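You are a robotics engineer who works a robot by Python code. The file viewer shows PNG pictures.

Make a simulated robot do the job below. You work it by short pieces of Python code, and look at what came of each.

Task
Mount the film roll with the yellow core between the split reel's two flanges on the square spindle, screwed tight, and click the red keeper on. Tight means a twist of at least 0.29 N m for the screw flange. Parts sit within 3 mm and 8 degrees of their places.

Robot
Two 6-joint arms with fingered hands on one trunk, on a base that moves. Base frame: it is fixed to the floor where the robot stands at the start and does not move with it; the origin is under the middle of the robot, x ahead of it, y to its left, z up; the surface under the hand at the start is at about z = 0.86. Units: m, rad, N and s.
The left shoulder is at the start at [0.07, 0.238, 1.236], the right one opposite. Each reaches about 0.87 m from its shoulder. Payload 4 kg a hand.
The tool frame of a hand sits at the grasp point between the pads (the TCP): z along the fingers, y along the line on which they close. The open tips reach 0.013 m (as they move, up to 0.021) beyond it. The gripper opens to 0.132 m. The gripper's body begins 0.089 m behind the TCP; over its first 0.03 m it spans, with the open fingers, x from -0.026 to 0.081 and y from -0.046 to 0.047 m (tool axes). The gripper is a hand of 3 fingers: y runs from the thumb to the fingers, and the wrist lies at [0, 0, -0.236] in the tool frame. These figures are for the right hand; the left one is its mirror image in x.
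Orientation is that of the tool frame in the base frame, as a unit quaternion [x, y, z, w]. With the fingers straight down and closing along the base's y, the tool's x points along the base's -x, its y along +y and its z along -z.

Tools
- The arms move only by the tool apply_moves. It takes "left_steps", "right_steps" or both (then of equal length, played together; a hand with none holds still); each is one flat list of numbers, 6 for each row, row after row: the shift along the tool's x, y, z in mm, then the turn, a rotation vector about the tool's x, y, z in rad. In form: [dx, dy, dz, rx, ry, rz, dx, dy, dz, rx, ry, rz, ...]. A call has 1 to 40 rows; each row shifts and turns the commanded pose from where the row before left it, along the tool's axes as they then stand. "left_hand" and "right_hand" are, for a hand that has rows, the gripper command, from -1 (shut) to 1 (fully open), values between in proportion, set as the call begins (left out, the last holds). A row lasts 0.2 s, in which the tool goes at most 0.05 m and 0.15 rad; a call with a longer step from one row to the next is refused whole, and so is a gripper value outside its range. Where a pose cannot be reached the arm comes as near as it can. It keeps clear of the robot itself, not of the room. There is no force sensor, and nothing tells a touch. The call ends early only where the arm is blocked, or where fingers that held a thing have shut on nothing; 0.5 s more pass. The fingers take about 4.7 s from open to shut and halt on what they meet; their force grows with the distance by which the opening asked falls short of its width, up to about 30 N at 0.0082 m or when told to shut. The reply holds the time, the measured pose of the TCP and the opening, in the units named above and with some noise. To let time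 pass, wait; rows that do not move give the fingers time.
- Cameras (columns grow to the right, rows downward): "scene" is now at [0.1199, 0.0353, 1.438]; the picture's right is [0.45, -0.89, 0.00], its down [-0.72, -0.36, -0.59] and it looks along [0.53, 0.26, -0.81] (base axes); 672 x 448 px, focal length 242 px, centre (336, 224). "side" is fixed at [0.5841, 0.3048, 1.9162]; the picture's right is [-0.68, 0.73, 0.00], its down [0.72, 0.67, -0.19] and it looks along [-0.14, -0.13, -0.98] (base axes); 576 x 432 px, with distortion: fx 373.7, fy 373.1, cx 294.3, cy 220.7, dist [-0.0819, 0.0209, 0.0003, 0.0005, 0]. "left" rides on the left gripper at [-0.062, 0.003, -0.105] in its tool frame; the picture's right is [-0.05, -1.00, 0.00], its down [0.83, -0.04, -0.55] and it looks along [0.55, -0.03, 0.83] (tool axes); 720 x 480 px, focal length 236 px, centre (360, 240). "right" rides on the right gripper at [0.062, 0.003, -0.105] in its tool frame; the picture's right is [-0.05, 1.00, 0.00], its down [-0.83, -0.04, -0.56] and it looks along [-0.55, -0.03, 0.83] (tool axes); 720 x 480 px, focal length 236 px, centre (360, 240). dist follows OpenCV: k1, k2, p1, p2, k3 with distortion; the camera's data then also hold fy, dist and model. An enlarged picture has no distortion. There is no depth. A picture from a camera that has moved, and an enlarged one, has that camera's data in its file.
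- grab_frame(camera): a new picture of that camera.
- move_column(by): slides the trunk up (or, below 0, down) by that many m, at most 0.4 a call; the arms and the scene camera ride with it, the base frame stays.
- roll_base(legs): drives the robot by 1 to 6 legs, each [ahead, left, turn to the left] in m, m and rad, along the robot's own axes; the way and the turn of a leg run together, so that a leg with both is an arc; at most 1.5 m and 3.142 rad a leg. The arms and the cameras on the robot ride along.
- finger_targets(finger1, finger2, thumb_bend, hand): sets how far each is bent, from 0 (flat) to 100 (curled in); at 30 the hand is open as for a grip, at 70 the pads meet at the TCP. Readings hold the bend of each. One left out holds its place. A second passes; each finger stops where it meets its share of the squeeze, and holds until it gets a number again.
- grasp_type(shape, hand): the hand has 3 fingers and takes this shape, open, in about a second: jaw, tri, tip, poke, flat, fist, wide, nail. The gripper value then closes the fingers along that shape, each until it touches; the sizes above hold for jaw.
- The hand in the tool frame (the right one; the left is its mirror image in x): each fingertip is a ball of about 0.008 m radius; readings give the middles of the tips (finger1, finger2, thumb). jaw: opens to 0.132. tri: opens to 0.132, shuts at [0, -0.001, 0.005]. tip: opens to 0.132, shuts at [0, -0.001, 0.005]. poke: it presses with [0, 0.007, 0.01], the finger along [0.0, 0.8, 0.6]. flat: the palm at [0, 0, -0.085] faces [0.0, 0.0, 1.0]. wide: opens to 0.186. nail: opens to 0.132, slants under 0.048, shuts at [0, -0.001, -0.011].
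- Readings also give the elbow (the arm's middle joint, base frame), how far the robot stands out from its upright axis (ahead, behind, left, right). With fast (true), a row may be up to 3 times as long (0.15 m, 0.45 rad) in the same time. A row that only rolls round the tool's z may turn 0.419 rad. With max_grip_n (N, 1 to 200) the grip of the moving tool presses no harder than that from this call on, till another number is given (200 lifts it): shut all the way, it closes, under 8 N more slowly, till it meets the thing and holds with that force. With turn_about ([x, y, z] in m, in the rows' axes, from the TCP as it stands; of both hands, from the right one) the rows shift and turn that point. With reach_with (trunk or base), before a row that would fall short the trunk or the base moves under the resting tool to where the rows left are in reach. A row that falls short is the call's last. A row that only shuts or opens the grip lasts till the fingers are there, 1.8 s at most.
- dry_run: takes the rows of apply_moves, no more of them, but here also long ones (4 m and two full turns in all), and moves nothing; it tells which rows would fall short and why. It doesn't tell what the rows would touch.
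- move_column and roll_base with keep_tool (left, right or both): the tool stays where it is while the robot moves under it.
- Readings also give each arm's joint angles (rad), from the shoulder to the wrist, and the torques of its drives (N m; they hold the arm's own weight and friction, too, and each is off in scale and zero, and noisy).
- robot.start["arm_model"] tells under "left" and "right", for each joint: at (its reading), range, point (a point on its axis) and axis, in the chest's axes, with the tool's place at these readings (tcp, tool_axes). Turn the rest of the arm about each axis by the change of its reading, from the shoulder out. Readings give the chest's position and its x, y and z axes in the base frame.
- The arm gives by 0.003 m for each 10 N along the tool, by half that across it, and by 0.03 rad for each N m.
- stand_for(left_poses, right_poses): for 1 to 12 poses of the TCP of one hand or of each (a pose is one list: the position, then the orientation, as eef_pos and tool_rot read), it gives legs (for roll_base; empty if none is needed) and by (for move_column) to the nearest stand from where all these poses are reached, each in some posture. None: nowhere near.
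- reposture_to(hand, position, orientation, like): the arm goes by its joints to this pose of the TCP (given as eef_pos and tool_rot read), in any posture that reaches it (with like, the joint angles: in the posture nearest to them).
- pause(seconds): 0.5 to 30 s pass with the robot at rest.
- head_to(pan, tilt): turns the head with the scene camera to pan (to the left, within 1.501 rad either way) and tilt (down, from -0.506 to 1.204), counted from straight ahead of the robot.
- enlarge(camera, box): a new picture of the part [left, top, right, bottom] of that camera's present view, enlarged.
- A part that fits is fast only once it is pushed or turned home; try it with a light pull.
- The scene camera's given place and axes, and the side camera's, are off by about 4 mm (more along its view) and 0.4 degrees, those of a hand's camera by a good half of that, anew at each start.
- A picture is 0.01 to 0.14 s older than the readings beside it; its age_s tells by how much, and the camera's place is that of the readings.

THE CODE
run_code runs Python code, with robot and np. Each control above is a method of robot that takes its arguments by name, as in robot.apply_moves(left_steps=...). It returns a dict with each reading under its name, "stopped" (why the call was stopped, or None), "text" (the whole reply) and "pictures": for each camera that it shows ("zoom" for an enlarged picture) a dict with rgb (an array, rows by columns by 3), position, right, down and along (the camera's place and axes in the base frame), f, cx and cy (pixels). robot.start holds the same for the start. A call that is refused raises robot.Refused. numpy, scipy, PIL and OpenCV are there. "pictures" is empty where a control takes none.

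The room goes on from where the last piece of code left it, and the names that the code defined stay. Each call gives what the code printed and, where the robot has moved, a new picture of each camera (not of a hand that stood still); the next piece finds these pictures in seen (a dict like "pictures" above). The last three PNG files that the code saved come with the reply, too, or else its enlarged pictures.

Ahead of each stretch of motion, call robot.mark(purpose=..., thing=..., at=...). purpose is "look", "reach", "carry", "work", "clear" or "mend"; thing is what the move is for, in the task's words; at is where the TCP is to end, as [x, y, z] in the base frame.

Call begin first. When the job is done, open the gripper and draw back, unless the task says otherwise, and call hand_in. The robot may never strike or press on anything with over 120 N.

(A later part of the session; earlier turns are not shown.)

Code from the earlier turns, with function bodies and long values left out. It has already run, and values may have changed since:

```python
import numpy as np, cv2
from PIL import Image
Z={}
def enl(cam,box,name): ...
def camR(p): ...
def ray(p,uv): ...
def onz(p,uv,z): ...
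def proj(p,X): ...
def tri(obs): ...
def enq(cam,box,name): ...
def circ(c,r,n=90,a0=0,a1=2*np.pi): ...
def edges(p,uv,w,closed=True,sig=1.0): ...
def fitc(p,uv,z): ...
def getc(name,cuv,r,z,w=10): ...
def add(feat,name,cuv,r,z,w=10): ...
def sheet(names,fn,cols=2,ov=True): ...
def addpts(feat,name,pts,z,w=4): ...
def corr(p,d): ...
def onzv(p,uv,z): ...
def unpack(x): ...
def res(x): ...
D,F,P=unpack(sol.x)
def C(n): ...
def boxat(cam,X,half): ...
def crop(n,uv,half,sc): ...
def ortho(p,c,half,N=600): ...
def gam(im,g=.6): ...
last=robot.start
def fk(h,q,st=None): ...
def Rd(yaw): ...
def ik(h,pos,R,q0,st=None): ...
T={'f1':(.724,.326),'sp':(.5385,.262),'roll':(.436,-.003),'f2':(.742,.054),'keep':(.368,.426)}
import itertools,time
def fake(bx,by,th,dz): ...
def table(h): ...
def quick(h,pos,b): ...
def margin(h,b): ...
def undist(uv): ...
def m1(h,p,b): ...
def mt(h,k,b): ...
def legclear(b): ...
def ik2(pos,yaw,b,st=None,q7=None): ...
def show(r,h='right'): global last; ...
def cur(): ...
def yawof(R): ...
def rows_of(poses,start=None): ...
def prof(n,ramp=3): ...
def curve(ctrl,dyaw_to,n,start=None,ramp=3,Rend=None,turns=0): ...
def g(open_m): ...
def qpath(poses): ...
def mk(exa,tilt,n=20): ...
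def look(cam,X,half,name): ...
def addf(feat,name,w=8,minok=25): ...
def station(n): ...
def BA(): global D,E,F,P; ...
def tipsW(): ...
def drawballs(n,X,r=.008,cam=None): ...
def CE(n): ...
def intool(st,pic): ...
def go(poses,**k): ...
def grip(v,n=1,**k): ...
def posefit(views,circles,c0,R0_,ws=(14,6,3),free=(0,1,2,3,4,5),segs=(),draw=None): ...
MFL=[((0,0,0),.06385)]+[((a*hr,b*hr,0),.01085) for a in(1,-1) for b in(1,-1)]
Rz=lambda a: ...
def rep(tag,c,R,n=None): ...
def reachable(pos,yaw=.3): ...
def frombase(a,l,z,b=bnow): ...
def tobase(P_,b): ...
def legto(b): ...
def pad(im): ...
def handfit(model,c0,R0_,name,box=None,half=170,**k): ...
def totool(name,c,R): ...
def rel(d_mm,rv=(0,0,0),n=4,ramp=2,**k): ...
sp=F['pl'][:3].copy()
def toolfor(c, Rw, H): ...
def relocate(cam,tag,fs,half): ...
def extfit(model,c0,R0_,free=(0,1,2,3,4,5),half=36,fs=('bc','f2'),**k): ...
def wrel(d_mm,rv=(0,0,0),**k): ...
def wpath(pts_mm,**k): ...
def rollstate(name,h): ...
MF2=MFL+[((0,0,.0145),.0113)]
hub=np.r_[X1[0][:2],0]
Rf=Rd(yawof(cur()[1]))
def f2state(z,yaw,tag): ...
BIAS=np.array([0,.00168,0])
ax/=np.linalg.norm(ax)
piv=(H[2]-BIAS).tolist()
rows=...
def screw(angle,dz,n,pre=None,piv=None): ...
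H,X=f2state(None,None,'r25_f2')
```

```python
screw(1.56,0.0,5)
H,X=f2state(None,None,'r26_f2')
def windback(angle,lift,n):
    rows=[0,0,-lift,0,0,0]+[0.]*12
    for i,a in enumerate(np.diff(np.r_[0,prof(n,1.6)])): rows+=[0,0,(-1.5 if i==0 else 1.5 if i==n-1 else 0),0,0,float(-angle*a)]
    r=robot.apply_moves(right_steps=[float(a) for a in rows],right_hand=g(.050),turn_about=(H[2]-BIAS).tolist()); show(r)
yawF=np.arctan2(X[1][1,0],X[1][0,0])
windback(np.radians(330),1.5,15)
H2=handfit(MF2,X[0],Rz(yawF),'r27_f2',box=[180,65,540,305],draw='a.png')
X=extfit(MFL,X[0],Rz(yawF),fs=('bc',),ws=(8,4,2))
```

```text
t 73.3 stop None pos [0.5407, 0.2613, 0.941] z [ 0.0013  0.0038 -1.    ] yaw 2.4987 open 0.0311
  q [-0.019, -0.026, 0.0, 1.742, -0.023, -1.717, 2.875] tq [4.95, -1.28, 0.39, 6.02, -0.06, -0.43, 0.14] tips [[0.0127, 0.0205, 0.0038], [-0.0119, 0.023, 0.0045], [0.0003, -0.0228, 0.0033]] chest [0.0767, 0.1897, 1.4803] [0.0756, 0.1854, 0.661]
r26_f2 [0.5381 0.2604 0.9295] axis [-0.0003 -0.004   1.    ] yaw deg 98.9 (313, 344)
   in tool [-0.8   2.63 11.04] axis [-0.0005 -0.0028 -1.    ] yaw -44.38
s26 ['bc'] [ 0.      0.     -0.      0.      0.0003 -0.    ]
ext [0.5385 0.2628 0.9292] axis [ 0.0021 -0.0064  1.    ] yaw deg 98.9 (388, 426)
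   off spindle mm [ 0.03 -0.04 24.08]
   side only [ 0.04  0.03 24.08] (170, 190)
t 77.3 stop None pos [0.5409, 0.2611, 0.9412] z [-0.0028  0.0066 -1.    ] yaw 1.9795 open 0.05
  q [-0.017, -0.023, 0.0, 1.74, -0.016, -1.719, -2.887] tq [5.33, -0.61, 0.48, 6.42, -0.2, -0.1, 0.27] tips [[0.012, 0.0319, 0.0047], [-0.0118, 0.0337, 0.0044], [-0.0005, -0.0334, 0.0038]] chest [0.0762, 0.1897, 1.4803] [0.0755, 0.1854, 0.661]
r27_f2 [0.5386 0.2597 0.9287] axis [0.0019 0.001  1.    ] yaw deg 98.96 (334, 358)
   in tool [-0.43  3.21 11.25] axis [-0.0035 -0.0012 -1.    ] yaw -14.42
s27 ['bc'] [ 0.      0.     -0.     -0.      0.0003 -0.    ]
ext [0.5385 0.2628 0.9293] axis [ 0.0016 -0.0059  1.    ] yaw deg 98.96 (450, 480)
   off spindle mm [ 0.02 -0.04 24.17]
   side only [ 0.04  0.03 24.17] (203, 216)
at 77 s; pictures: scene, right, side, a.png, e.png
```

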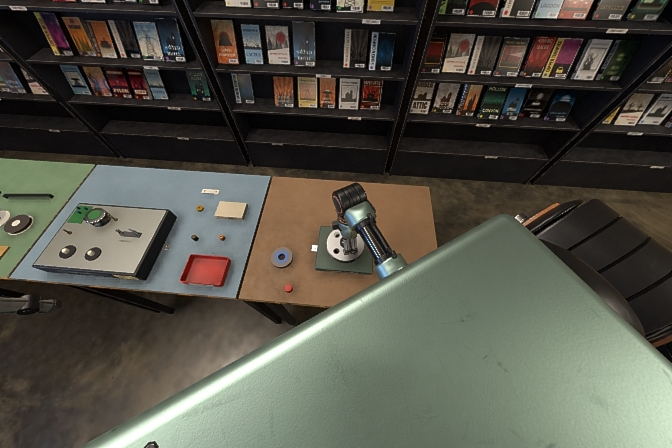

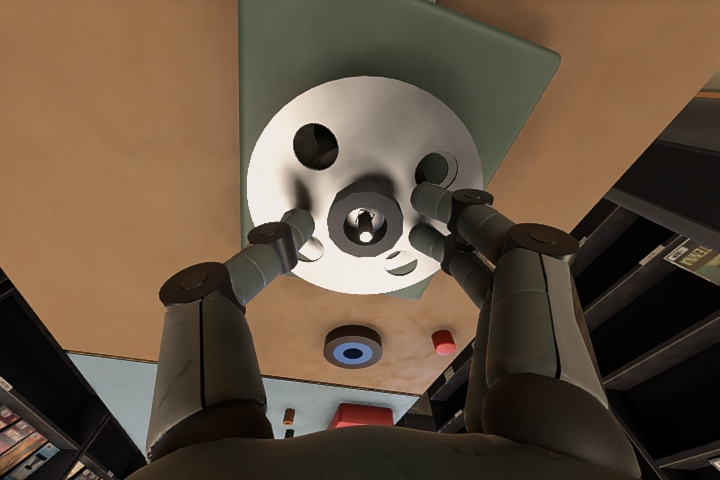

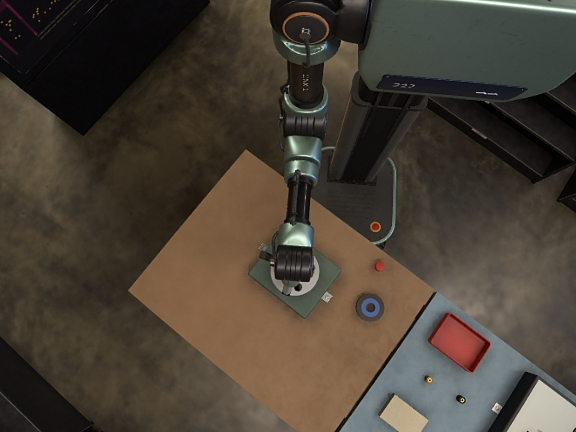

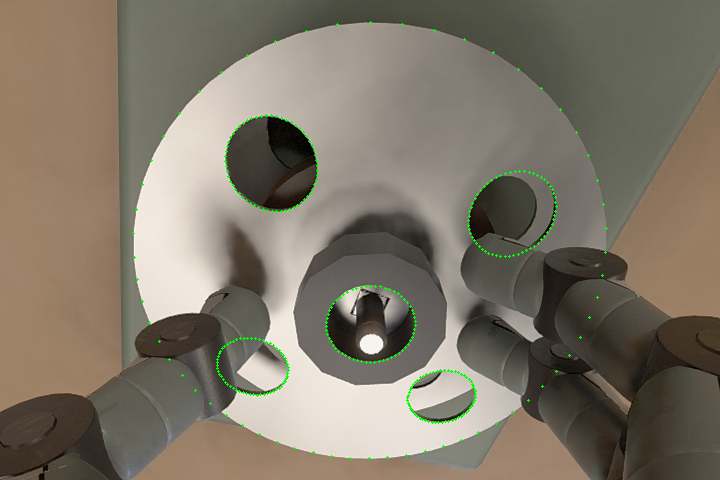

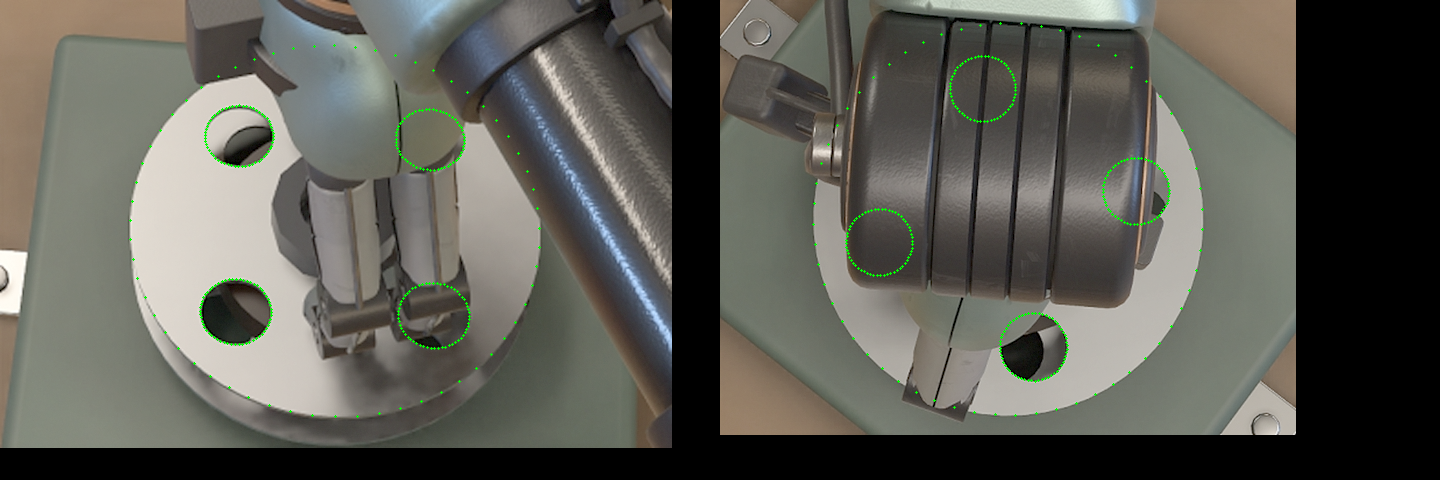

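```python
H=H2
grip(-1)
H=handfit(MF2,H[0],H[1],'r28_f2',box=[180,65,540,305])
screw(np.radians(330),1.9,16)
H,X=f2state(None,None,'r29_f2')
yawF=np.arctan2(X[1][1,0],X[1][0,0])
if last['stopped'] is None and X[0][2]-sp[2]>.0208 and last['right_joint torques'][6]<.4:
    windback(np.radians(330),0.,15)
    H=handfit(MF2,cur()[0]+cur()[1]@H[2],Rz(yawF),'r30_f2',box=[180,65,540,305],draw='a.png')
    X=extfit(MFL,X[0],Rz(yawF),fs=('bc',),ws=(8,4,2))
```

```text
t 78.9 stop None pos [0.5409, 0.2613, 0.9414] z [-0.0028  0.0066 -1.    ] yaw 1.9767 open 0.0314
  q [-0.019, -0.023, 0.0, 1.742, -0.017, -1.719, -2.883] tq [4.56, 0.41, 0.3, 7.15, -0.09, -0.18, 0.13] tips [[0.0121, 0.0233, 0.0042], [-0.0114, 0.0243, 0.0051], [-0.0001, -0.0236, 0.0042]] chest [0.0766, 0.1899, 1.4803] [0.0756, 0.1854, 0.661]
r28_f2 [0.5385 0.2597 0.9287] axis [ 0.0008 -0.0003  1.    ] yaw deg 98.97 (327, 355)
   in tool [-0.21  3.32 11.4 ] axis [-0.0025  0.0004 -1.    ] yaw -14.26
t 82.5 stop None pos [0.5412, 0.2626, 0.9402] z [ 0.0025  0.0076 -1.    ] yaw 2.4968 open 0.0308
  q [-0.023, -0.026, 0.0, 1.742, -0.023, -1.71, 2.876] tq [4.13, 0.73, 0.63, 7.62, -0.59, -0.9, 0.31] tips [[0.0121, 0.0233, 0.0042], [-0.0114, 0.0243, 0.0051], [0.0001, -0.023, 0.0041]] chest [0.0784, 0.1904, 1.4816] [0.0756, 0.1854, 0.661]
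r29_f2 [0.5384 0.2612 0.926 ] axis [-0.0004 -0.0026  1.    ] yaw deg 129.11 (324, 359)
   in tool [-0.25  3.74 11.5 ] axis [ 0.0005 -0.0042 -1.    ] yaw -13.98
s28 ['bc'] [ 0.      0.      0.     -0.      0.0003 -0.    ]
ext [0.5385 0.2628 0.9273] axis [ 0.0022 -0.0078  1.    ] yaw deg 129.22 (449, 495)
   off spindle mm [ 0.02 -0.05 22.25]
   side only [ 0.03 -0.01 22.25] (212, 224)
t 87.6 stop None pos [0.5406, 0.2624, 0.9404] z [-0.      0.0072 -1.    ] yaw 1.9767 open 0.0504
  q [-0.023, -0.023, 0.0, 1.74, -0.016, -1.709, -2.887] tq [5.24, 0.65, 0.04, 7.17, -0.09, -0.02, 0.21] tips [[0.0123, 0.0319, 0.0051], [-0.012, 0.0332, 0.0051], [-0.0002, -0.0351, 0.0039]] chest [0.0763, 0.1891, 1.4804] [0.0755, 0.1854, 0.661]
r30_f2 [0.5387 0.2619 0.9282] axis [-0.0005 -0.001   1.    ] yaw deg 129.33 (352, 383)
   in tool [-0.13  2.98 11.61] axis [-0.0049 -0.005  -1.    ] yaw 15.9
s29 ['bc'] [ 0.      0.     -0.      0.      0.0002 -0.    ]
ext [0.5385 0.2628 0.9273] axis [ 0.0034 -0.0045  1.    ] yaw deg 129.42 (437, 485)
   off spindle mm [ 0.05 -0.04 22.24]
   side only [ 0.07  0.03 22.24] (193, 215)
at 88 s; pictures: scene, side, a.png, e.png
```

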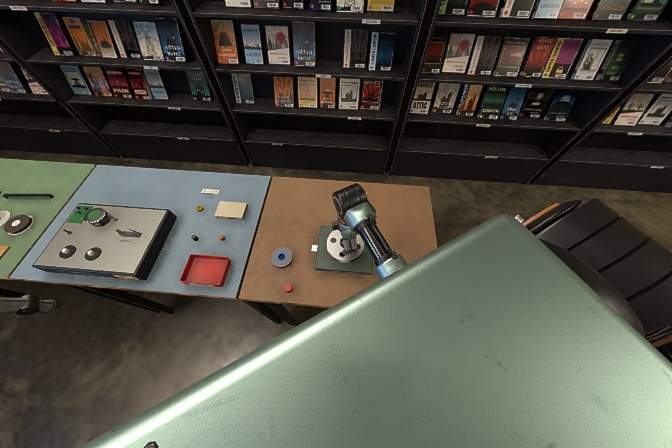

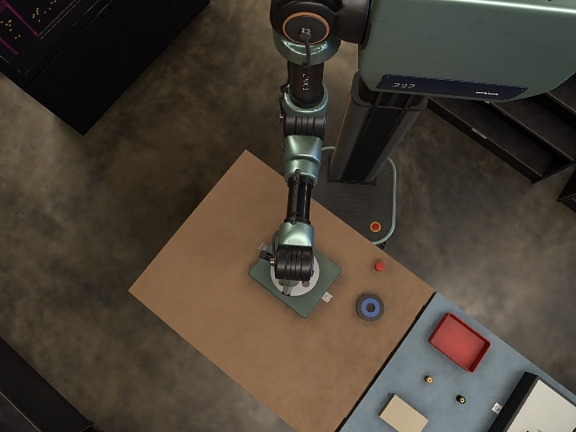

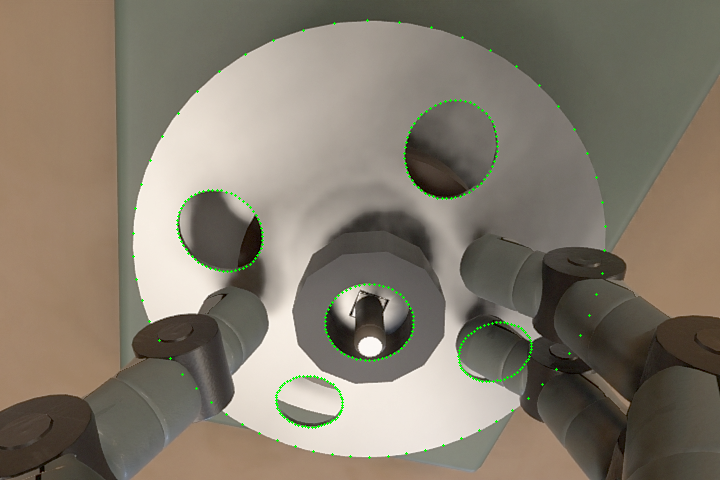

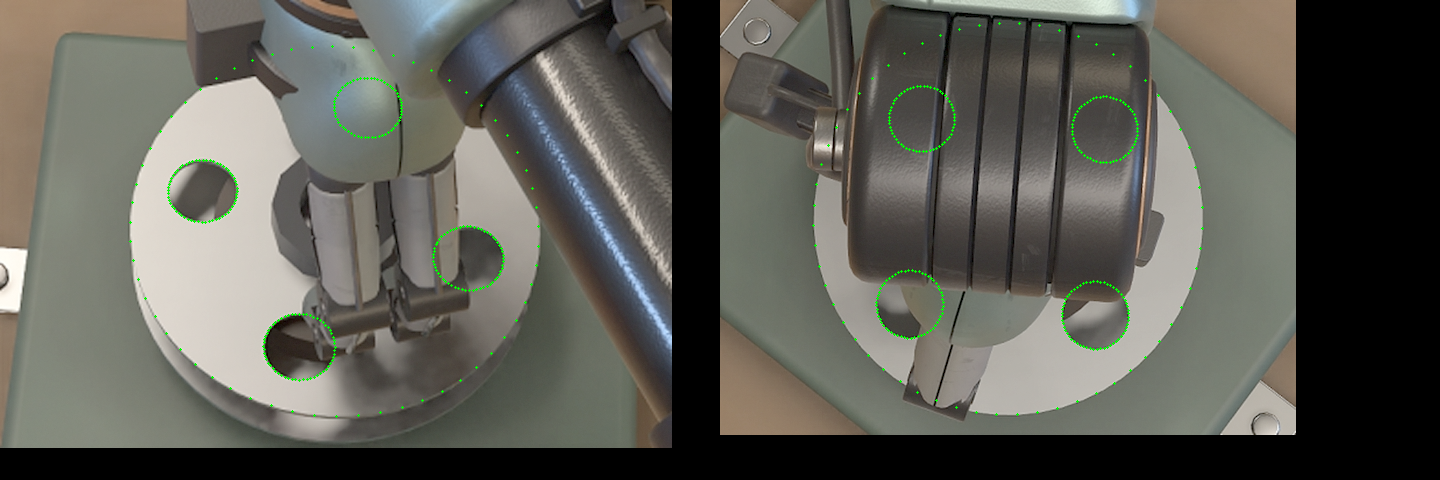

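```python
def slip(H): return np.degrees(np.arctan2(H[3][1,0],-H[3][0,0]))
grip(-1)
H=handfit(MF2,H[0],H[1],'r31_f2',box=[180,65,540,305]); s0=slip(H)
screw(4.9,1.55,14)
H,X=f2state(None,None,'r32_f2'); print('slip',slip(H)-s0)
if last['stopped'] is None and last['right_joint torques'][6]<.4 and slip(H)-s0<1.2:
    screw(np.radians(330)-4.9,.27,4)
    H,X=f2state(None,None,'r33_f2'); print('slip',slip(H)-s0)
```

```text
t 89.3 stop None pos [0.541, 0.2623, 0.94] z [-0.0017  0.0083 -1.    ] yaw 1.9783 open 0.0316
  q [-0.023, -0.021, 0.0, 1.738, -0.014, -1.709, -2.885] tq [5.64, 0.3, 0.45, 6.64, -0.08, -0.23, 0.17] tips [[0.0121, 0.0231, 0.0047], [-0.0134, 0.024, 0.0051], [-0.0009, -0.024, 0.0039]] chest [0.0767, 0.1892, 1.4804] [0.0756, 0.1854, 0.661]
r31_f2 [0.5387 0.2619 0.9283] axis [-0.0013 -0.0009  1.    ] yaw deg 129.32 (344, 367)
   in tool [-0.36  3.35 11.27] axis [-0.0053 -0.0037 -1.    ] yaw 15.98
t 92.7 stop None pos [0.5399, 0.2633, 0.9377] z [-0.0042  0.0016 -1.    ] yaw -2.9232 open 0.0312
  q [-0.021, -0.03, 0.0, 1.735, -0.024, -1.71, 2.014] tq [5.16, 1.91, -0.11, 7.05, -0.82, -0.67, 0.19] tips [[0.0121, 0.0231, 0.0047], [-0.0134, 0.024, 0.0051], [0.0, -0.0234, 0.0039]] chest [0.0775, 0.1909, 1.4804] [0.0756, 0.1854, 0.661]
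r32_f2 [0.5394 0.2591 0.9261] axis [-0.001  -0.0016  1.    ] yaw deg -151.34 (321, 351)
   in tool [-0.27  3.43 11.41] axis [-0.0021 -0.0017 -1.    ] yaw 16.22
s30 ['bc'] [ 0.      0.      0.      0.      0.0003 -0.    ]
ext [0.5385 0.2628 0.9259] axis [-0.0032 -0.0119  0.9999] yaw deg -151.14 (408, 456)
   off spindle mm [ 0.04 -0.08 20.85]
   side only [ 0.05 -0.03 20.85] (198, 218)
slip 0.2332873389625103
t 93.9 stop None pos [0.5407, 0.2627, 0.937] z [ 0.0025  0.0013 -1.    ] yaw 2.5032 open 0.0312
  q [-0.021, -0.028, 0.0, 1.733, -0.026, -1.709, 2.871] tq [4.11, -0.02, -0.33, 6.66, -0.43, -0.77, 0.21] tips [[0.0121, 0.0231, 0.0047], [-0.0134, 0.024, 0.0051], [0.0, -0.0234, 0.0039]] chest [0.0776, 0.1904, 1.4804] [0.0756, 0.1854, 0.661]
r33_f2 [0.5398 0.2594 0.9249] axis [-0.003  -0.0044  1.    ] yaw deg 159.71 (333, 363)
   in tool [-0.4   3.39 11.44] axis [ 0.0009  0.0016 -1.    ] yaw 16.23
s31 ['bc'] [ 0.      0.     -0.     -0.      0.0002 -0.    ]
ext [0.5385 0.2628 0.9255] axis [ 0.0001 -0.0089  1.    ] yaw deg 159.93 (414, 462)
   off spindle mm [ 0.03 -0.07 20.43]
   side only [ 0.04  0.   20.43] (204, 223)
slip 0.24104147643458695
at 94 s; pictures: scene, right, side, a.png, e.png
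```

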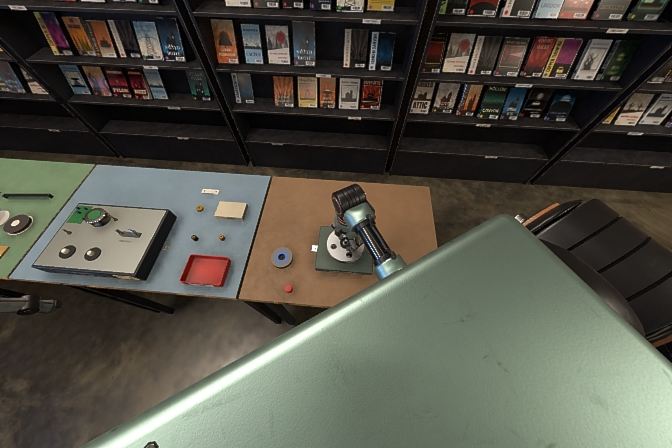

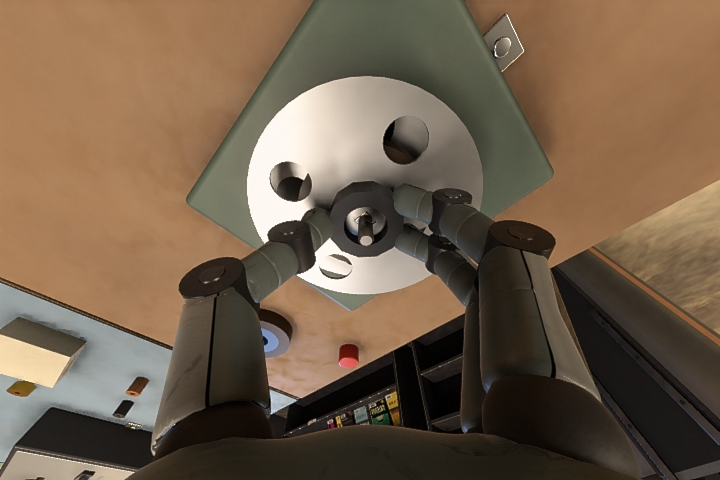

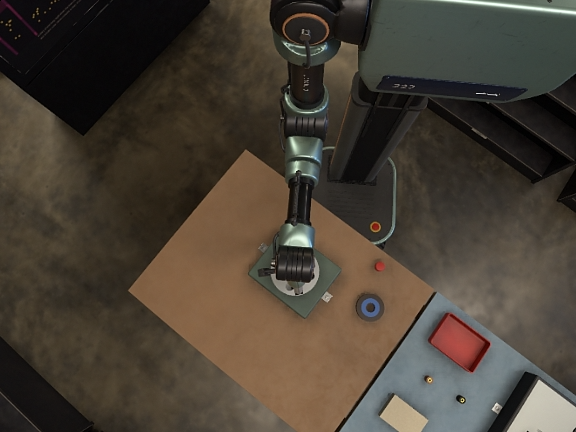

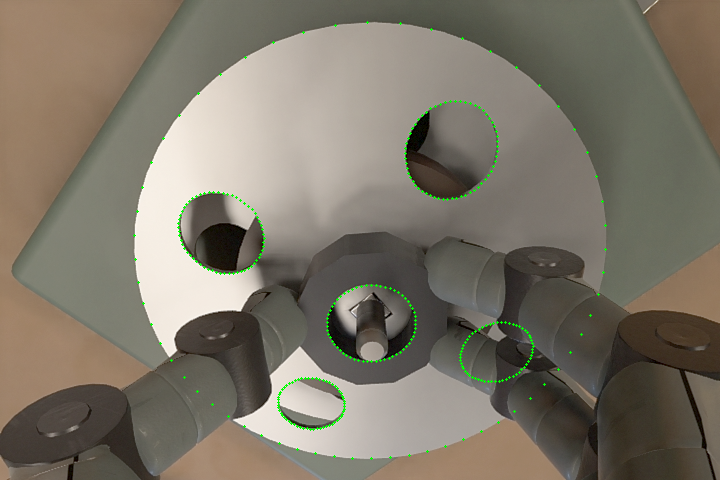

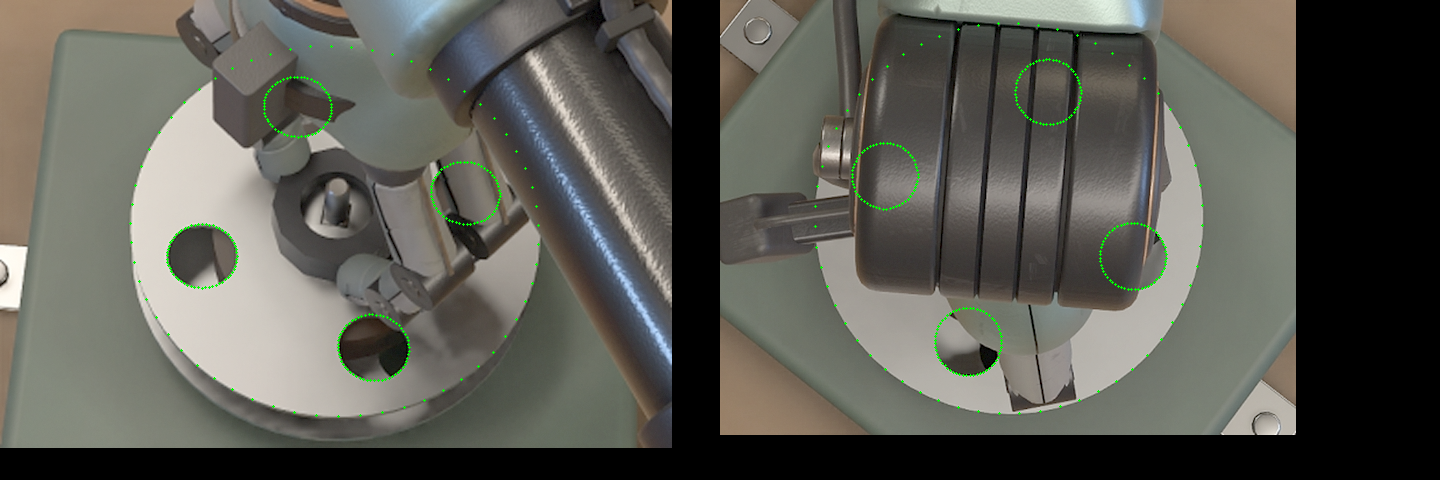

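```python
yawF=np.arctan2(X[1][1,0],X[1][0,0])
windback(np.radians(210),0.,10)
grip(-1)
H=handfit(MF2,cur()[0]+cur()[1]@H[2],Rz(yawF),'r34_f2',box=[180,65,540,305]); s0=slip(H)
LOG=[]
def step(a,n):
    global H
    screw(a,a*.318,n)
    H=handfit(MF2,cur()[0]+cur()[1]@H[2],cur()[1]@H[3],'rs_f2',box=[180,65,540,305],draw='a.png',ws=(20,8,3))
    LOG.append((last['right_joint angles'][6],last['right_joint torques'][6],slip(H)-s0,np.degrees(np.arctan2(H[1][1,0],H[1][0,0])))); return LOG[-1]
l=step(1.2,5)
for i in range(8):
    if last['stopped'] or l[1]>.38 or l[2]>1.0: break
    l=step(.2,2)
print(np.array(LOG))
X=extfit(MFL,X[0],Rz(np.radians(l[3])),fs=('bc',),ws=(8,4,2))
```

```text
t 97.8 stop None pos [0.5374, 0.2585, 0.9383] z [-0.0018  0.0041 -1.    ] yaw -0.1121 open 0.0502
  q [-0.03, -0.023, 0.0, 1.744, -0.019, -1.712, -0.798] tq [5.8, 0.19, 0.74, 6.56, -0.05, -0.01, 0.07] tips [[0.0123, 0.0336, 0.0052], [-0.012, 0.0327, 0.0049], [0.0003, -0.0334, 0.0037]] chest [0.0773, 0.1896, 1.4807] [0.0755, 0.1854, 0.661]
t 99.2 stop None pos [0.5389, 0.2602, 0.9385] z [ 0.0002  0.004  -1.    ] yaw -0.1161 open 0.0313
  q [-0.028, -0.023, 0.0, 1.742, -0.017, -1.712, -0.792] tq [4.99, 0.3, -0.17, 7.34, -0.03, -0.09, 0.17] tips [[0.0116, 0.0239, 0.0049], [-0.0115, 0.0241, 0.0053], [-0.0002, -0.0227, 0.004]] chest [0.0775, 0.1898, 1.4807] [0.0756, 0.1854, 0.661]
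r34_f2 [0.5389 0.2638 0.9258] axis [-0.0025 -0.002   1.    ] yaw deg 159.82 (313, 351)
   in tool [ 0.21  3.99 12.19] axis [ 0.0042  0.0008 -1.    ] yaw 166.39
t 100.6 stop None pos [0.538, 0.2608, 0.9374] z [ 0.0021  0.006  -1.    ] yaw -1.3226 open 0.0312
  q [-0.033, -0.033, 0.0, 1.745, -0.03, -1.709, 0.414] tq [4.17, 1.61, 0.29, 7.0, -0.54, -0.6, 0.3] tips [[0.0116, 0.0239, 0.0049], [-0.0115, 0.0241, 0.0053], [-0.0005, -0.0221, 0.0029]] chest [0.0771, 0.1905, 1.4805] [0.0756, 0.1855, 0.661]
rs_f2 [0.5405 0.2629 0.9242] axis [-0.0014 -0.0004  1.    ] yaw deg 90.79 (331, 363)
   in tool [ 0.36  4.37 12.07] axis [ 0.0043  0.0002 -1.    ] yaw 166.56
t 101.4 stop None pos [0.538, 0.2613, 0.9375] z [ 0.  0. -1.] yaw -1.5199 open 0.0312
  q [-0.031, -0.035, 0.0, 1.744, -0.033, -1.71, 0.609] tq [4.81, 0.45, 0.07, 7.7, -0.58, -0.56, 0.25] tips [[0.0116, 0.0239, 0.0049], [-0.0115, 0.0241, 0.0053], [-0.0005, -0.0221, 0.0029]] chest [0.0772, 0.1908, 1.4804] [0.0755, 0.1854, 0.661]
rs_f2 [0.5413 0.2619 0.9254] axis [ 0.0026 -0.0008  1.    ] yaw deg 79.34 (324, 351)
   in tool [ 0.41  4.37 12.21] axis [ 0.0015 -0.0002 -1.    ] yaw 166.54
t 102.1 stop None pos [0.5361, 0.2632, 0.937] z [ 0.0017  0.0041 -1.    ] yaw -1.718 open 0.0312
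  q [-0.031, -0.033, 0.0, 1.744, -0.03, -1.707, 0.808] tq [4.44, 0.42, 0.16, 6.67, -0.52, -0.6, 0.23] tips [[0.0116, 0.0239, 0.0049], [-0.0115, 0.0241, 0.0053], [-0.0005, -0.0221, 0.0029]] chest [0.0771, 0.1908, 1.4805] [0.0755, 0.1854, 0.661]
rs_f2 [0.5405 0.2626 0.9239] axis [0.0012 0.0018 1.    ] yaw deg 68.03 (327, 351)
   in tool [ 0.37  4.32 12.05] axis [ 0.0053 -0.0008 -1.    ] yaw 166.55
t 103.0 stop None pos [0.5363, 0.2637, 0.9369] z [ 0.0021  0.0039 -1.    ] yaw -1.919 open 0.0313
  q [-0.028, -0.037, 0.0, 1.74, -0.035, -1.709, 1.009] tq [4.62, 0.43, 0.24, 6.94, -0.16, -0.4, 0.31] tips [[0.0116, 0.0239, 0.0049], [-0.0115, 0.0241, 0.0053], [-0.0005, -0.0221, 0.0029]] chest [0.0771, 0.1905, 1.4805] [0.0756, 0.1854, 0.661]
rs_f2 [0.5408 0.2629 0.9256] axis [-0.001   0.0011  1.    ] yaw deg 56.49 (321, 357)
   in tool [ 0.39  4.29 12.  ] axis [ 0.0032 -0.0013 -1.    ] yaw 166.57
t 103.7 stop None pos [0.5371, 0.2631, 0.937] z [ 0.0062  0.0012 -1.    ] yaw -2.1177 open 0.0313
  q [-0.03, -0.042, 0.0, 1.742, -0.044, -1.703, 1.206] tq [4.46, -0.64, 0.12, 6.39, -0.03, -0.42, 0.17] tips [[0.0116, 0.0239, 0.0049], [-0.0115, 0.0241, 0.0053], [-0.0005, -0.0221, 0.0029]] chest [0.0772, 0.1902, 1.4805] [0.0756, 0.1854, 0.661]
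rs_f2 [0.5413 0.2618 0.9243] axis [0.0007 0.0023 1.    ] yaw deg 45.38 (329, 369)
   in tool [ 0.32  4.29 11.98] axis [ 0.0053  0.0032 -1.    ] yaw 166.71
t 104.6 stop None pos [0.5374, 0.2636, 0.9371] z [ 0.0016 -0.0037 -1.    ] yaw -2.31 open 0.0313
  q [-0.026, -0.042, 0.0, 1.737, -0.045, -1.707, 1.398] tq [5.13, -0.45, 0.21, 7.76, 0.15, -0.51, 0.38] tips [[0.0116, 0.0239, 0.0049], [-0.0115, 0.0241, 0.0053], [-0.0005, -0.0221, 0.0029]] chest [0.0774, 0.1903, 1.4804] [0.0755, 0.1854, 0.661]
rs_f2 [0.5405 0.2617 0.9245] axis [0.     0.0001 1.    ] yaw deg 34.93 (315, 345)
   in tool [ 0.34  4.3  12.1 ] axis [ 0.0013  0.0013 -1.    ] yaw 167.34
t 105.3 stop None pos [0.5389, 0.2638, 0.9368] z [ 0.0051  0.0038 -1.    ] yaw -2.505 open 0.0313
  q [-0.028, -0.04, 0.0, 1.74, -0.038, -1.703, 1.592] tq [4.72, -0.26, 0.15, 8.01, 0.03, -0.38, 0.7] tips [[0.0116, 0.0239, 0.0049], [-0.0115, 0.0241, 0.0053], [-0.0005, -0.0221, 0.0029]] chest [0.0772, 0.1899, 1.4809] [0.0756, 0.1854, 0.661]
rs_f2 [0.5401 0.2597 0.9248] axis [-0.0014 -0.0008  1.    ] yaw deg 25.46 (320, 356)
   in tool [ 0.18  4.27 12.12] axis [ 0.006  -0.0022 -1.    ] yaw 168.92
[[ 0.414   0.3     0.1728 90.7884]
 [ 0.609   0.25    0.1569 79.3448]
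 [ 0.808   0.23    0.1611 68.0275]
 [ 1.009   0.31    0.1787 56.4892]
 [ 1.206   0.17    0.324  45.379 ]
 [ 1.398   0.38    0.9501 34.9292]
 [ 1.592   0.7     2.529  25.4626]]
s32 ['bc'] [ 0.      0.      0.     -0.0001  0.0003 -0.    ]
ext [0.5385 0.2628 0.924 ] axis [ 0.0061 -0.0201  0.9998] yaw deg 25.6 (417, 483)
   off spindle mm [ 0.08 -0.04 18.91]
   side only [ 0.08  0.01 18.91] (218, 240)
at 105 s; pictures: scene, right, side, a.png, e.png
```

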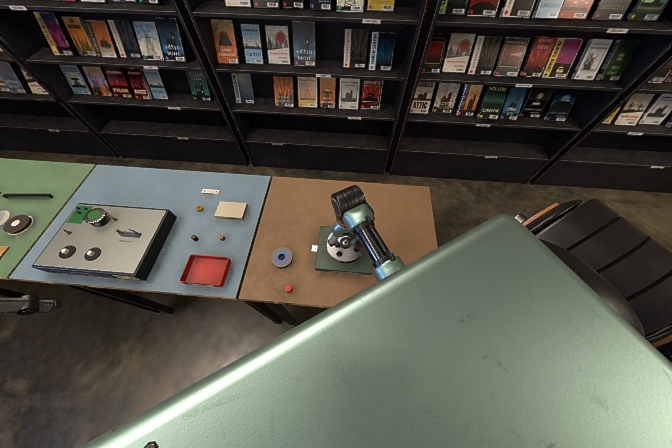

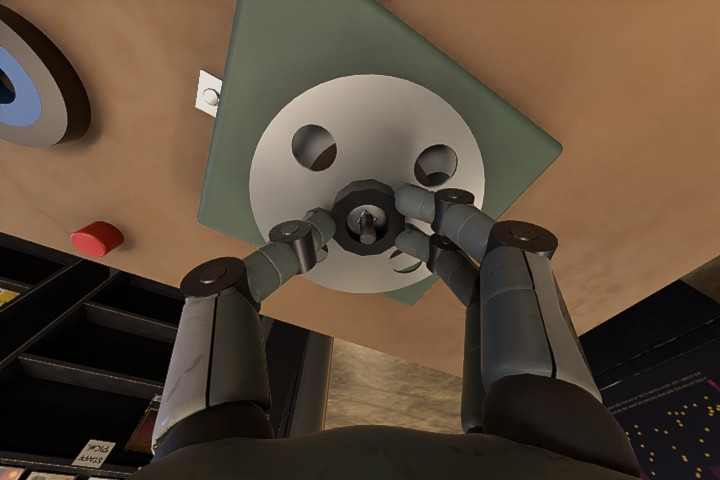

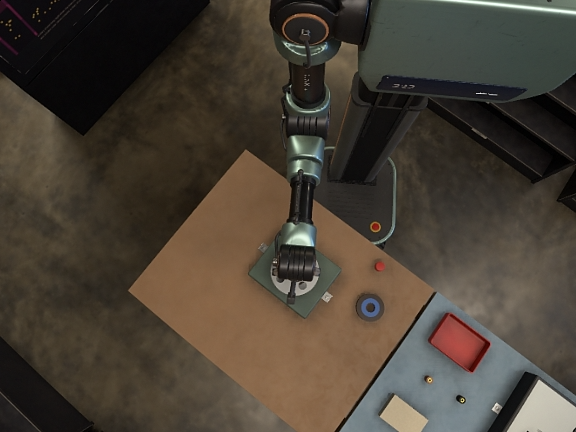

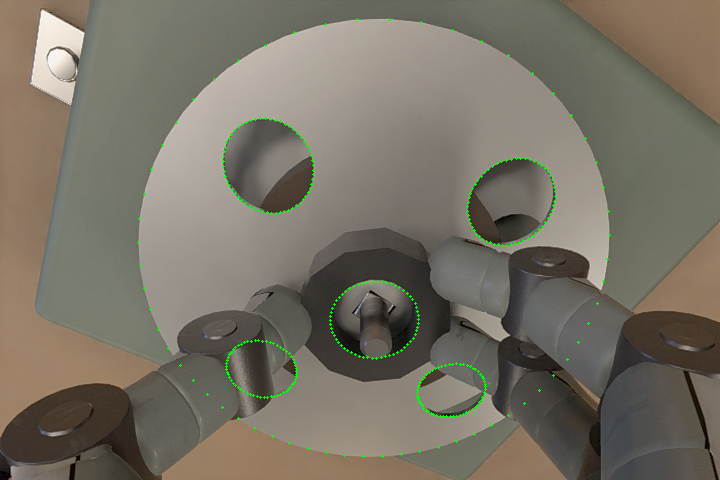

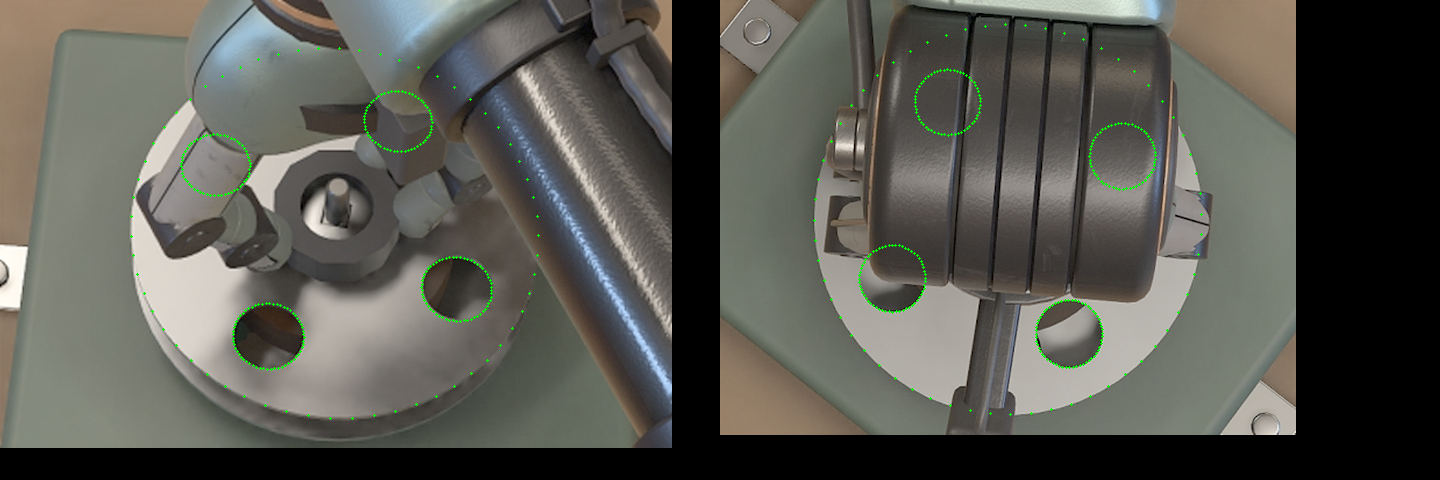

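```python
p,R=cur(); yawT=np.arctan2(X[1][1,0],X[1][0,0])
robot.mark(purpose='clear',thing='screw flange',at=[float(p[0]),float(p[1]),.982])
y=yawof(R)
poses=[(p,R)]*3+curve([np.r_[p[:2],.982]],y+.55,6,ramp=2)
go(poses,right_hand=g(.046))
X=extfit(MFL,hub+[0,0,.9248],Rz(yawT),fs=('bc',),ws=(8,4,2))
KP=P['keeptop'].copy()
WP=[np.r_[T['sp'],.98],np.r_[T['sp'],.945],np.r_[KP[:2],.876],np.r_[KP[:2],.95],np.r_[.45,.345,.975]]
bnow=tuple(last['robot x, y, heading']); out=[]
for bx,by,th in itertools.product(np.arange(-.06,.13,.015),np.arange(.1,.42,.015),np.arange(.66,1.5,.05)):
    b=(bx,by,th,.245); Q=[quick('right',w,b) for w in WP]
    if any(q is None for q in Q): continue
    Q=np.array(Q)
    if Q[:,1].min()>-.07 and Q[:,3].max()<1.9 and Q[:,2].min()>.62 and Q[:,1].max()<1.0: out.append((Q[:,1].max(),np.hypot(bx-bnow[0],by-bnow[1])+.3*abs(th-bnow[2]))+b+(Q[:,1].min(),legclear(b)))
out=np.array(sorted(out)); print(out[:6]); print(out[np.argsort(out[:,1])[:12]])
```

```text
t 108.5 stop None pos [0.5379, 0.2624, 0.9833] z [-0.0055  0.0011 -1.    ] yaw -1.965 open 0.0458
  q [-0.005, -0.038, 0.0, 1.864, -0.035, -1.859, 1.051] tq [4.92, -1.13, 0.56, 6.03, -0.12, 0.01, 0.16] tips [[0.0115, 0.0309, 0.0046], [-0.0119, 0.0307, 0.0053], [-0.0002, -0.032, 0.0035]] chest [0.0759, 0.1895, 1.4802] [0.0755, 0.1854, 0.661]
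s33 ['bc'] [ 0.      0.      0.     -0.      0.0003 -0.    ]
ext [0.5385 0.2628 0.9251] axis [ 0.     -0.0014  1.    ] yaw deg 26.93 (460, 495)
   off spindle mm [ 0.   -0.1  20.02]
   side only [ 0.03  0.05 20.02] (153, 173)
[[ 0.6086  0.2799 -0.06    0.1     1.06    0.245  -0.0655  0.2427]
 [ 0.6555  0.2724 -0.06    0.115   1.06    0.245  -0.0491  0.25  ]
 [ 0.6952  0.2523 -0.045   0.13    1.06    0.245  -0.0692  0.2443]
 [ 0.6983  0.2824 -0.045   0.1     1.11    0.245  -0.0401  0.2332]
 [ 0.7024  0.2426 -0.06    0.16    1.01    0.245  -0.0552  0.2695]
 [ 0.7053  0.2661 -0.06    0.13    1.06    0.245  -0.0309  0.2574]]
[[ 0.9519  0.2134 -0.03    0.25    0.96    0.245  -0.0577  0.2177]
 [ 0.813   0.2151 -0.045   0.22    0.96    0.245  -0.0682  0.2509]
 [ 0.9439  0.2157 -0.03    0.22    1.01    0.245  -0.046   0.2354]
 [ 0.96    0.2164 -0.03    0.28    0.91    0.245  -0.0626  0.2007]
 [ 0.7559  0.219  -0.06    0.235   0.91    0.245  -0.0646  0.2546]
 [ 0.8821  0.2191 -0.045   0.265   0.91    0.245  -0.0478  0.2217]
 [ 0.8782  0.22   -0.045   0.235   0.96    0.245  -0.04    0.2386]
 [ 0.8854  0.2226 -0.045   0.295   0.86    0.245  -0.0489  0.2055]
 [ 0.9673  0.223  -0.03    0.31    0.86    0.245  -0.0597  0.1844]
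 [ 0.7554  0.2242 -0.06    0.325   0.76    0.245  -0.0694  0.2073]
 [ 0.8145  0.2248 -0.06    0.25    0.91    0.245  -0.0349  0.2428]
 [ 0.8147  0.225  -0.06    0.28    0.86    0.245  -0.0394  0.2267]]
at 109 s; pictures: scene, right, side, e.png
```

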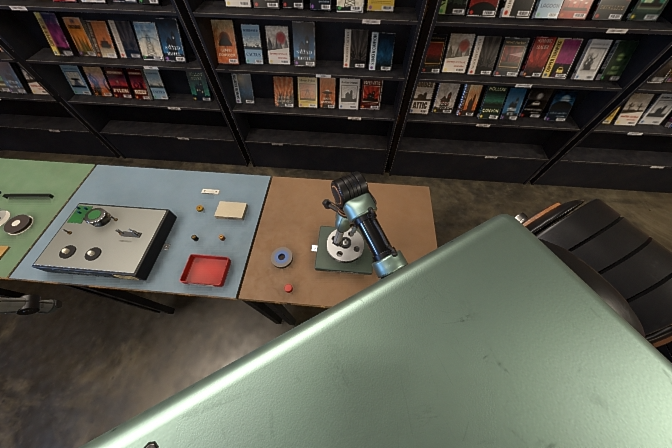

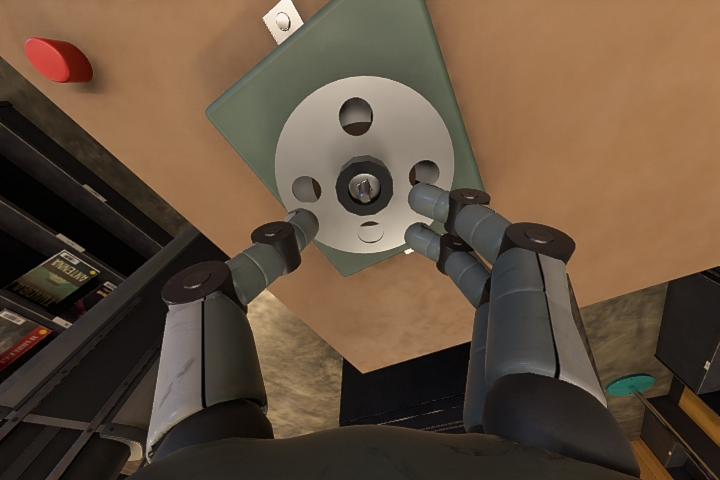

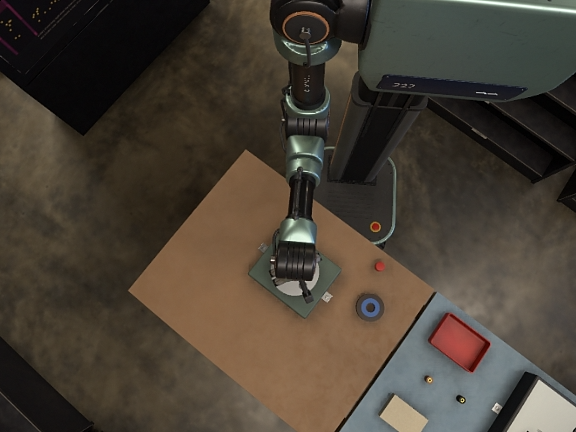

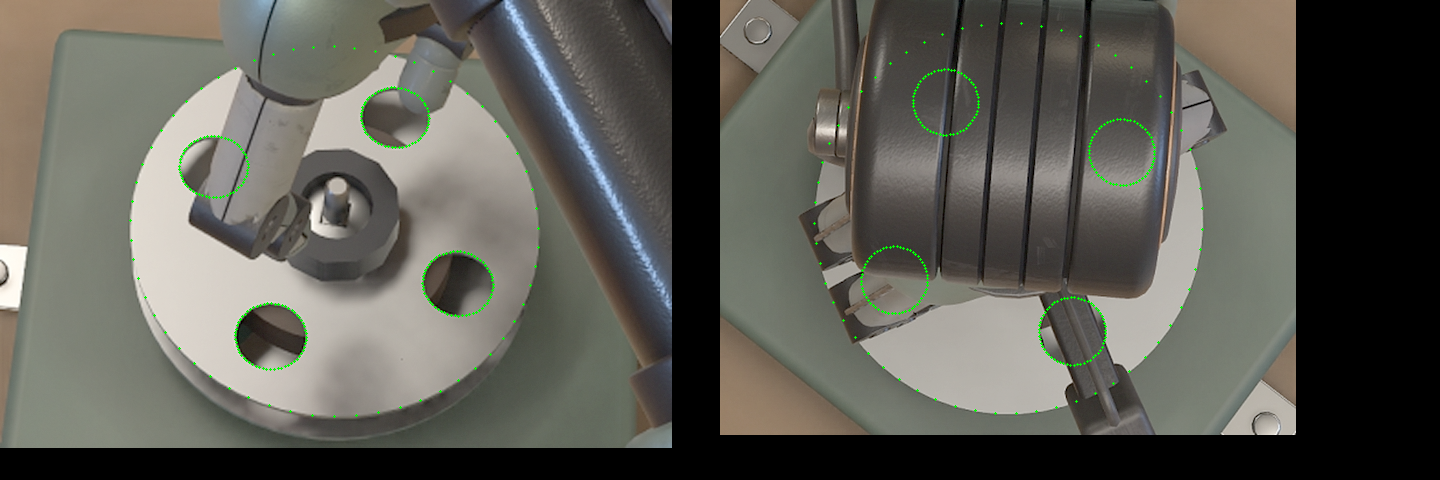

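```python
XF2=X
bC=(-.06,.34,.76,.245); print(np.array([quick('right',w,bC) for w in WP]).T.round(2),legto(bC))
robot.mark(purpose='reach',thing='red keeper',at=[float(KP[0]),float(KP[1]),.877])
r=robot.roll_base(legs=[legto(bC)]); show(r)
if r['stopped'] is None:
    yawK=-1.05; p,R=cur(); hv=np.r_[KP[:2],.908]-Rd(yawK)@np.array([0,.001,0])
    go(curve([np.r_[hv[:2],.95],hv],yawK,8,ramp=2),right_hand=g(.042))
    enq('right',[270,130,450,250],'r35_k'); Image.fromarray(gam(Z['r35_k']['rgb'])).save('a.png')
```

```text
[[-0.14 -0.12 -0.13 -0.14 -0.14]
 [ 0.81  0.72 -0.02 -0.03  0.45]
 [ 1.68  1.58  1.64  1.88  1.88]
 [ 1.5   1.46  1.51  1.75  1.72]] [-0.001882518521321854, 0.2056511610768937, 0.09899999999999998]
t 110.8 stop None pos [0.3872, 0.4669, 0.9838] z [-0.0032 -0.0024 -1.    ] yaw -1.8646 open 0.0458
  q [-0.005, -0.04, 0.0, 1.862, -0.037, -1.859, 1.052] tq [5.51, 0.72, 0.67, 7.21, -0.06, -0.04, 0.26] tips [[0.0115, 0.0309, 0.0046], [-0.0119, 0.0307, 0.0053], [-0.0002, -0.032, 0.0035]] chest [-0.0643, 0.3475, 1.48] [-0.0615, 0.345, 0.771]
t 112.8 stop None pos [0.368, 0.426, 0.9069] z [-0.0076  0.0068 -0.9999] yaw -1.0544 open 0.0433
  q [-0.157, 0.017, 0.0, 1.775, 0.026, -1.616, 0.253] tq [3.46, 1.68, -0.1, 7.08, 0.0, -0.15, 0.1] tips [[0.012, 0.0287, 0.0049], [-0.0123, 0.0291, 0.0047], [0.0007, -0.0308, 0.0036]] chest [-0.0622, 0.345, 1.4807] [-0.0614, 0.3448, 0.771]
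at 113 s; pictures: scene, right, left, side, a.png
```

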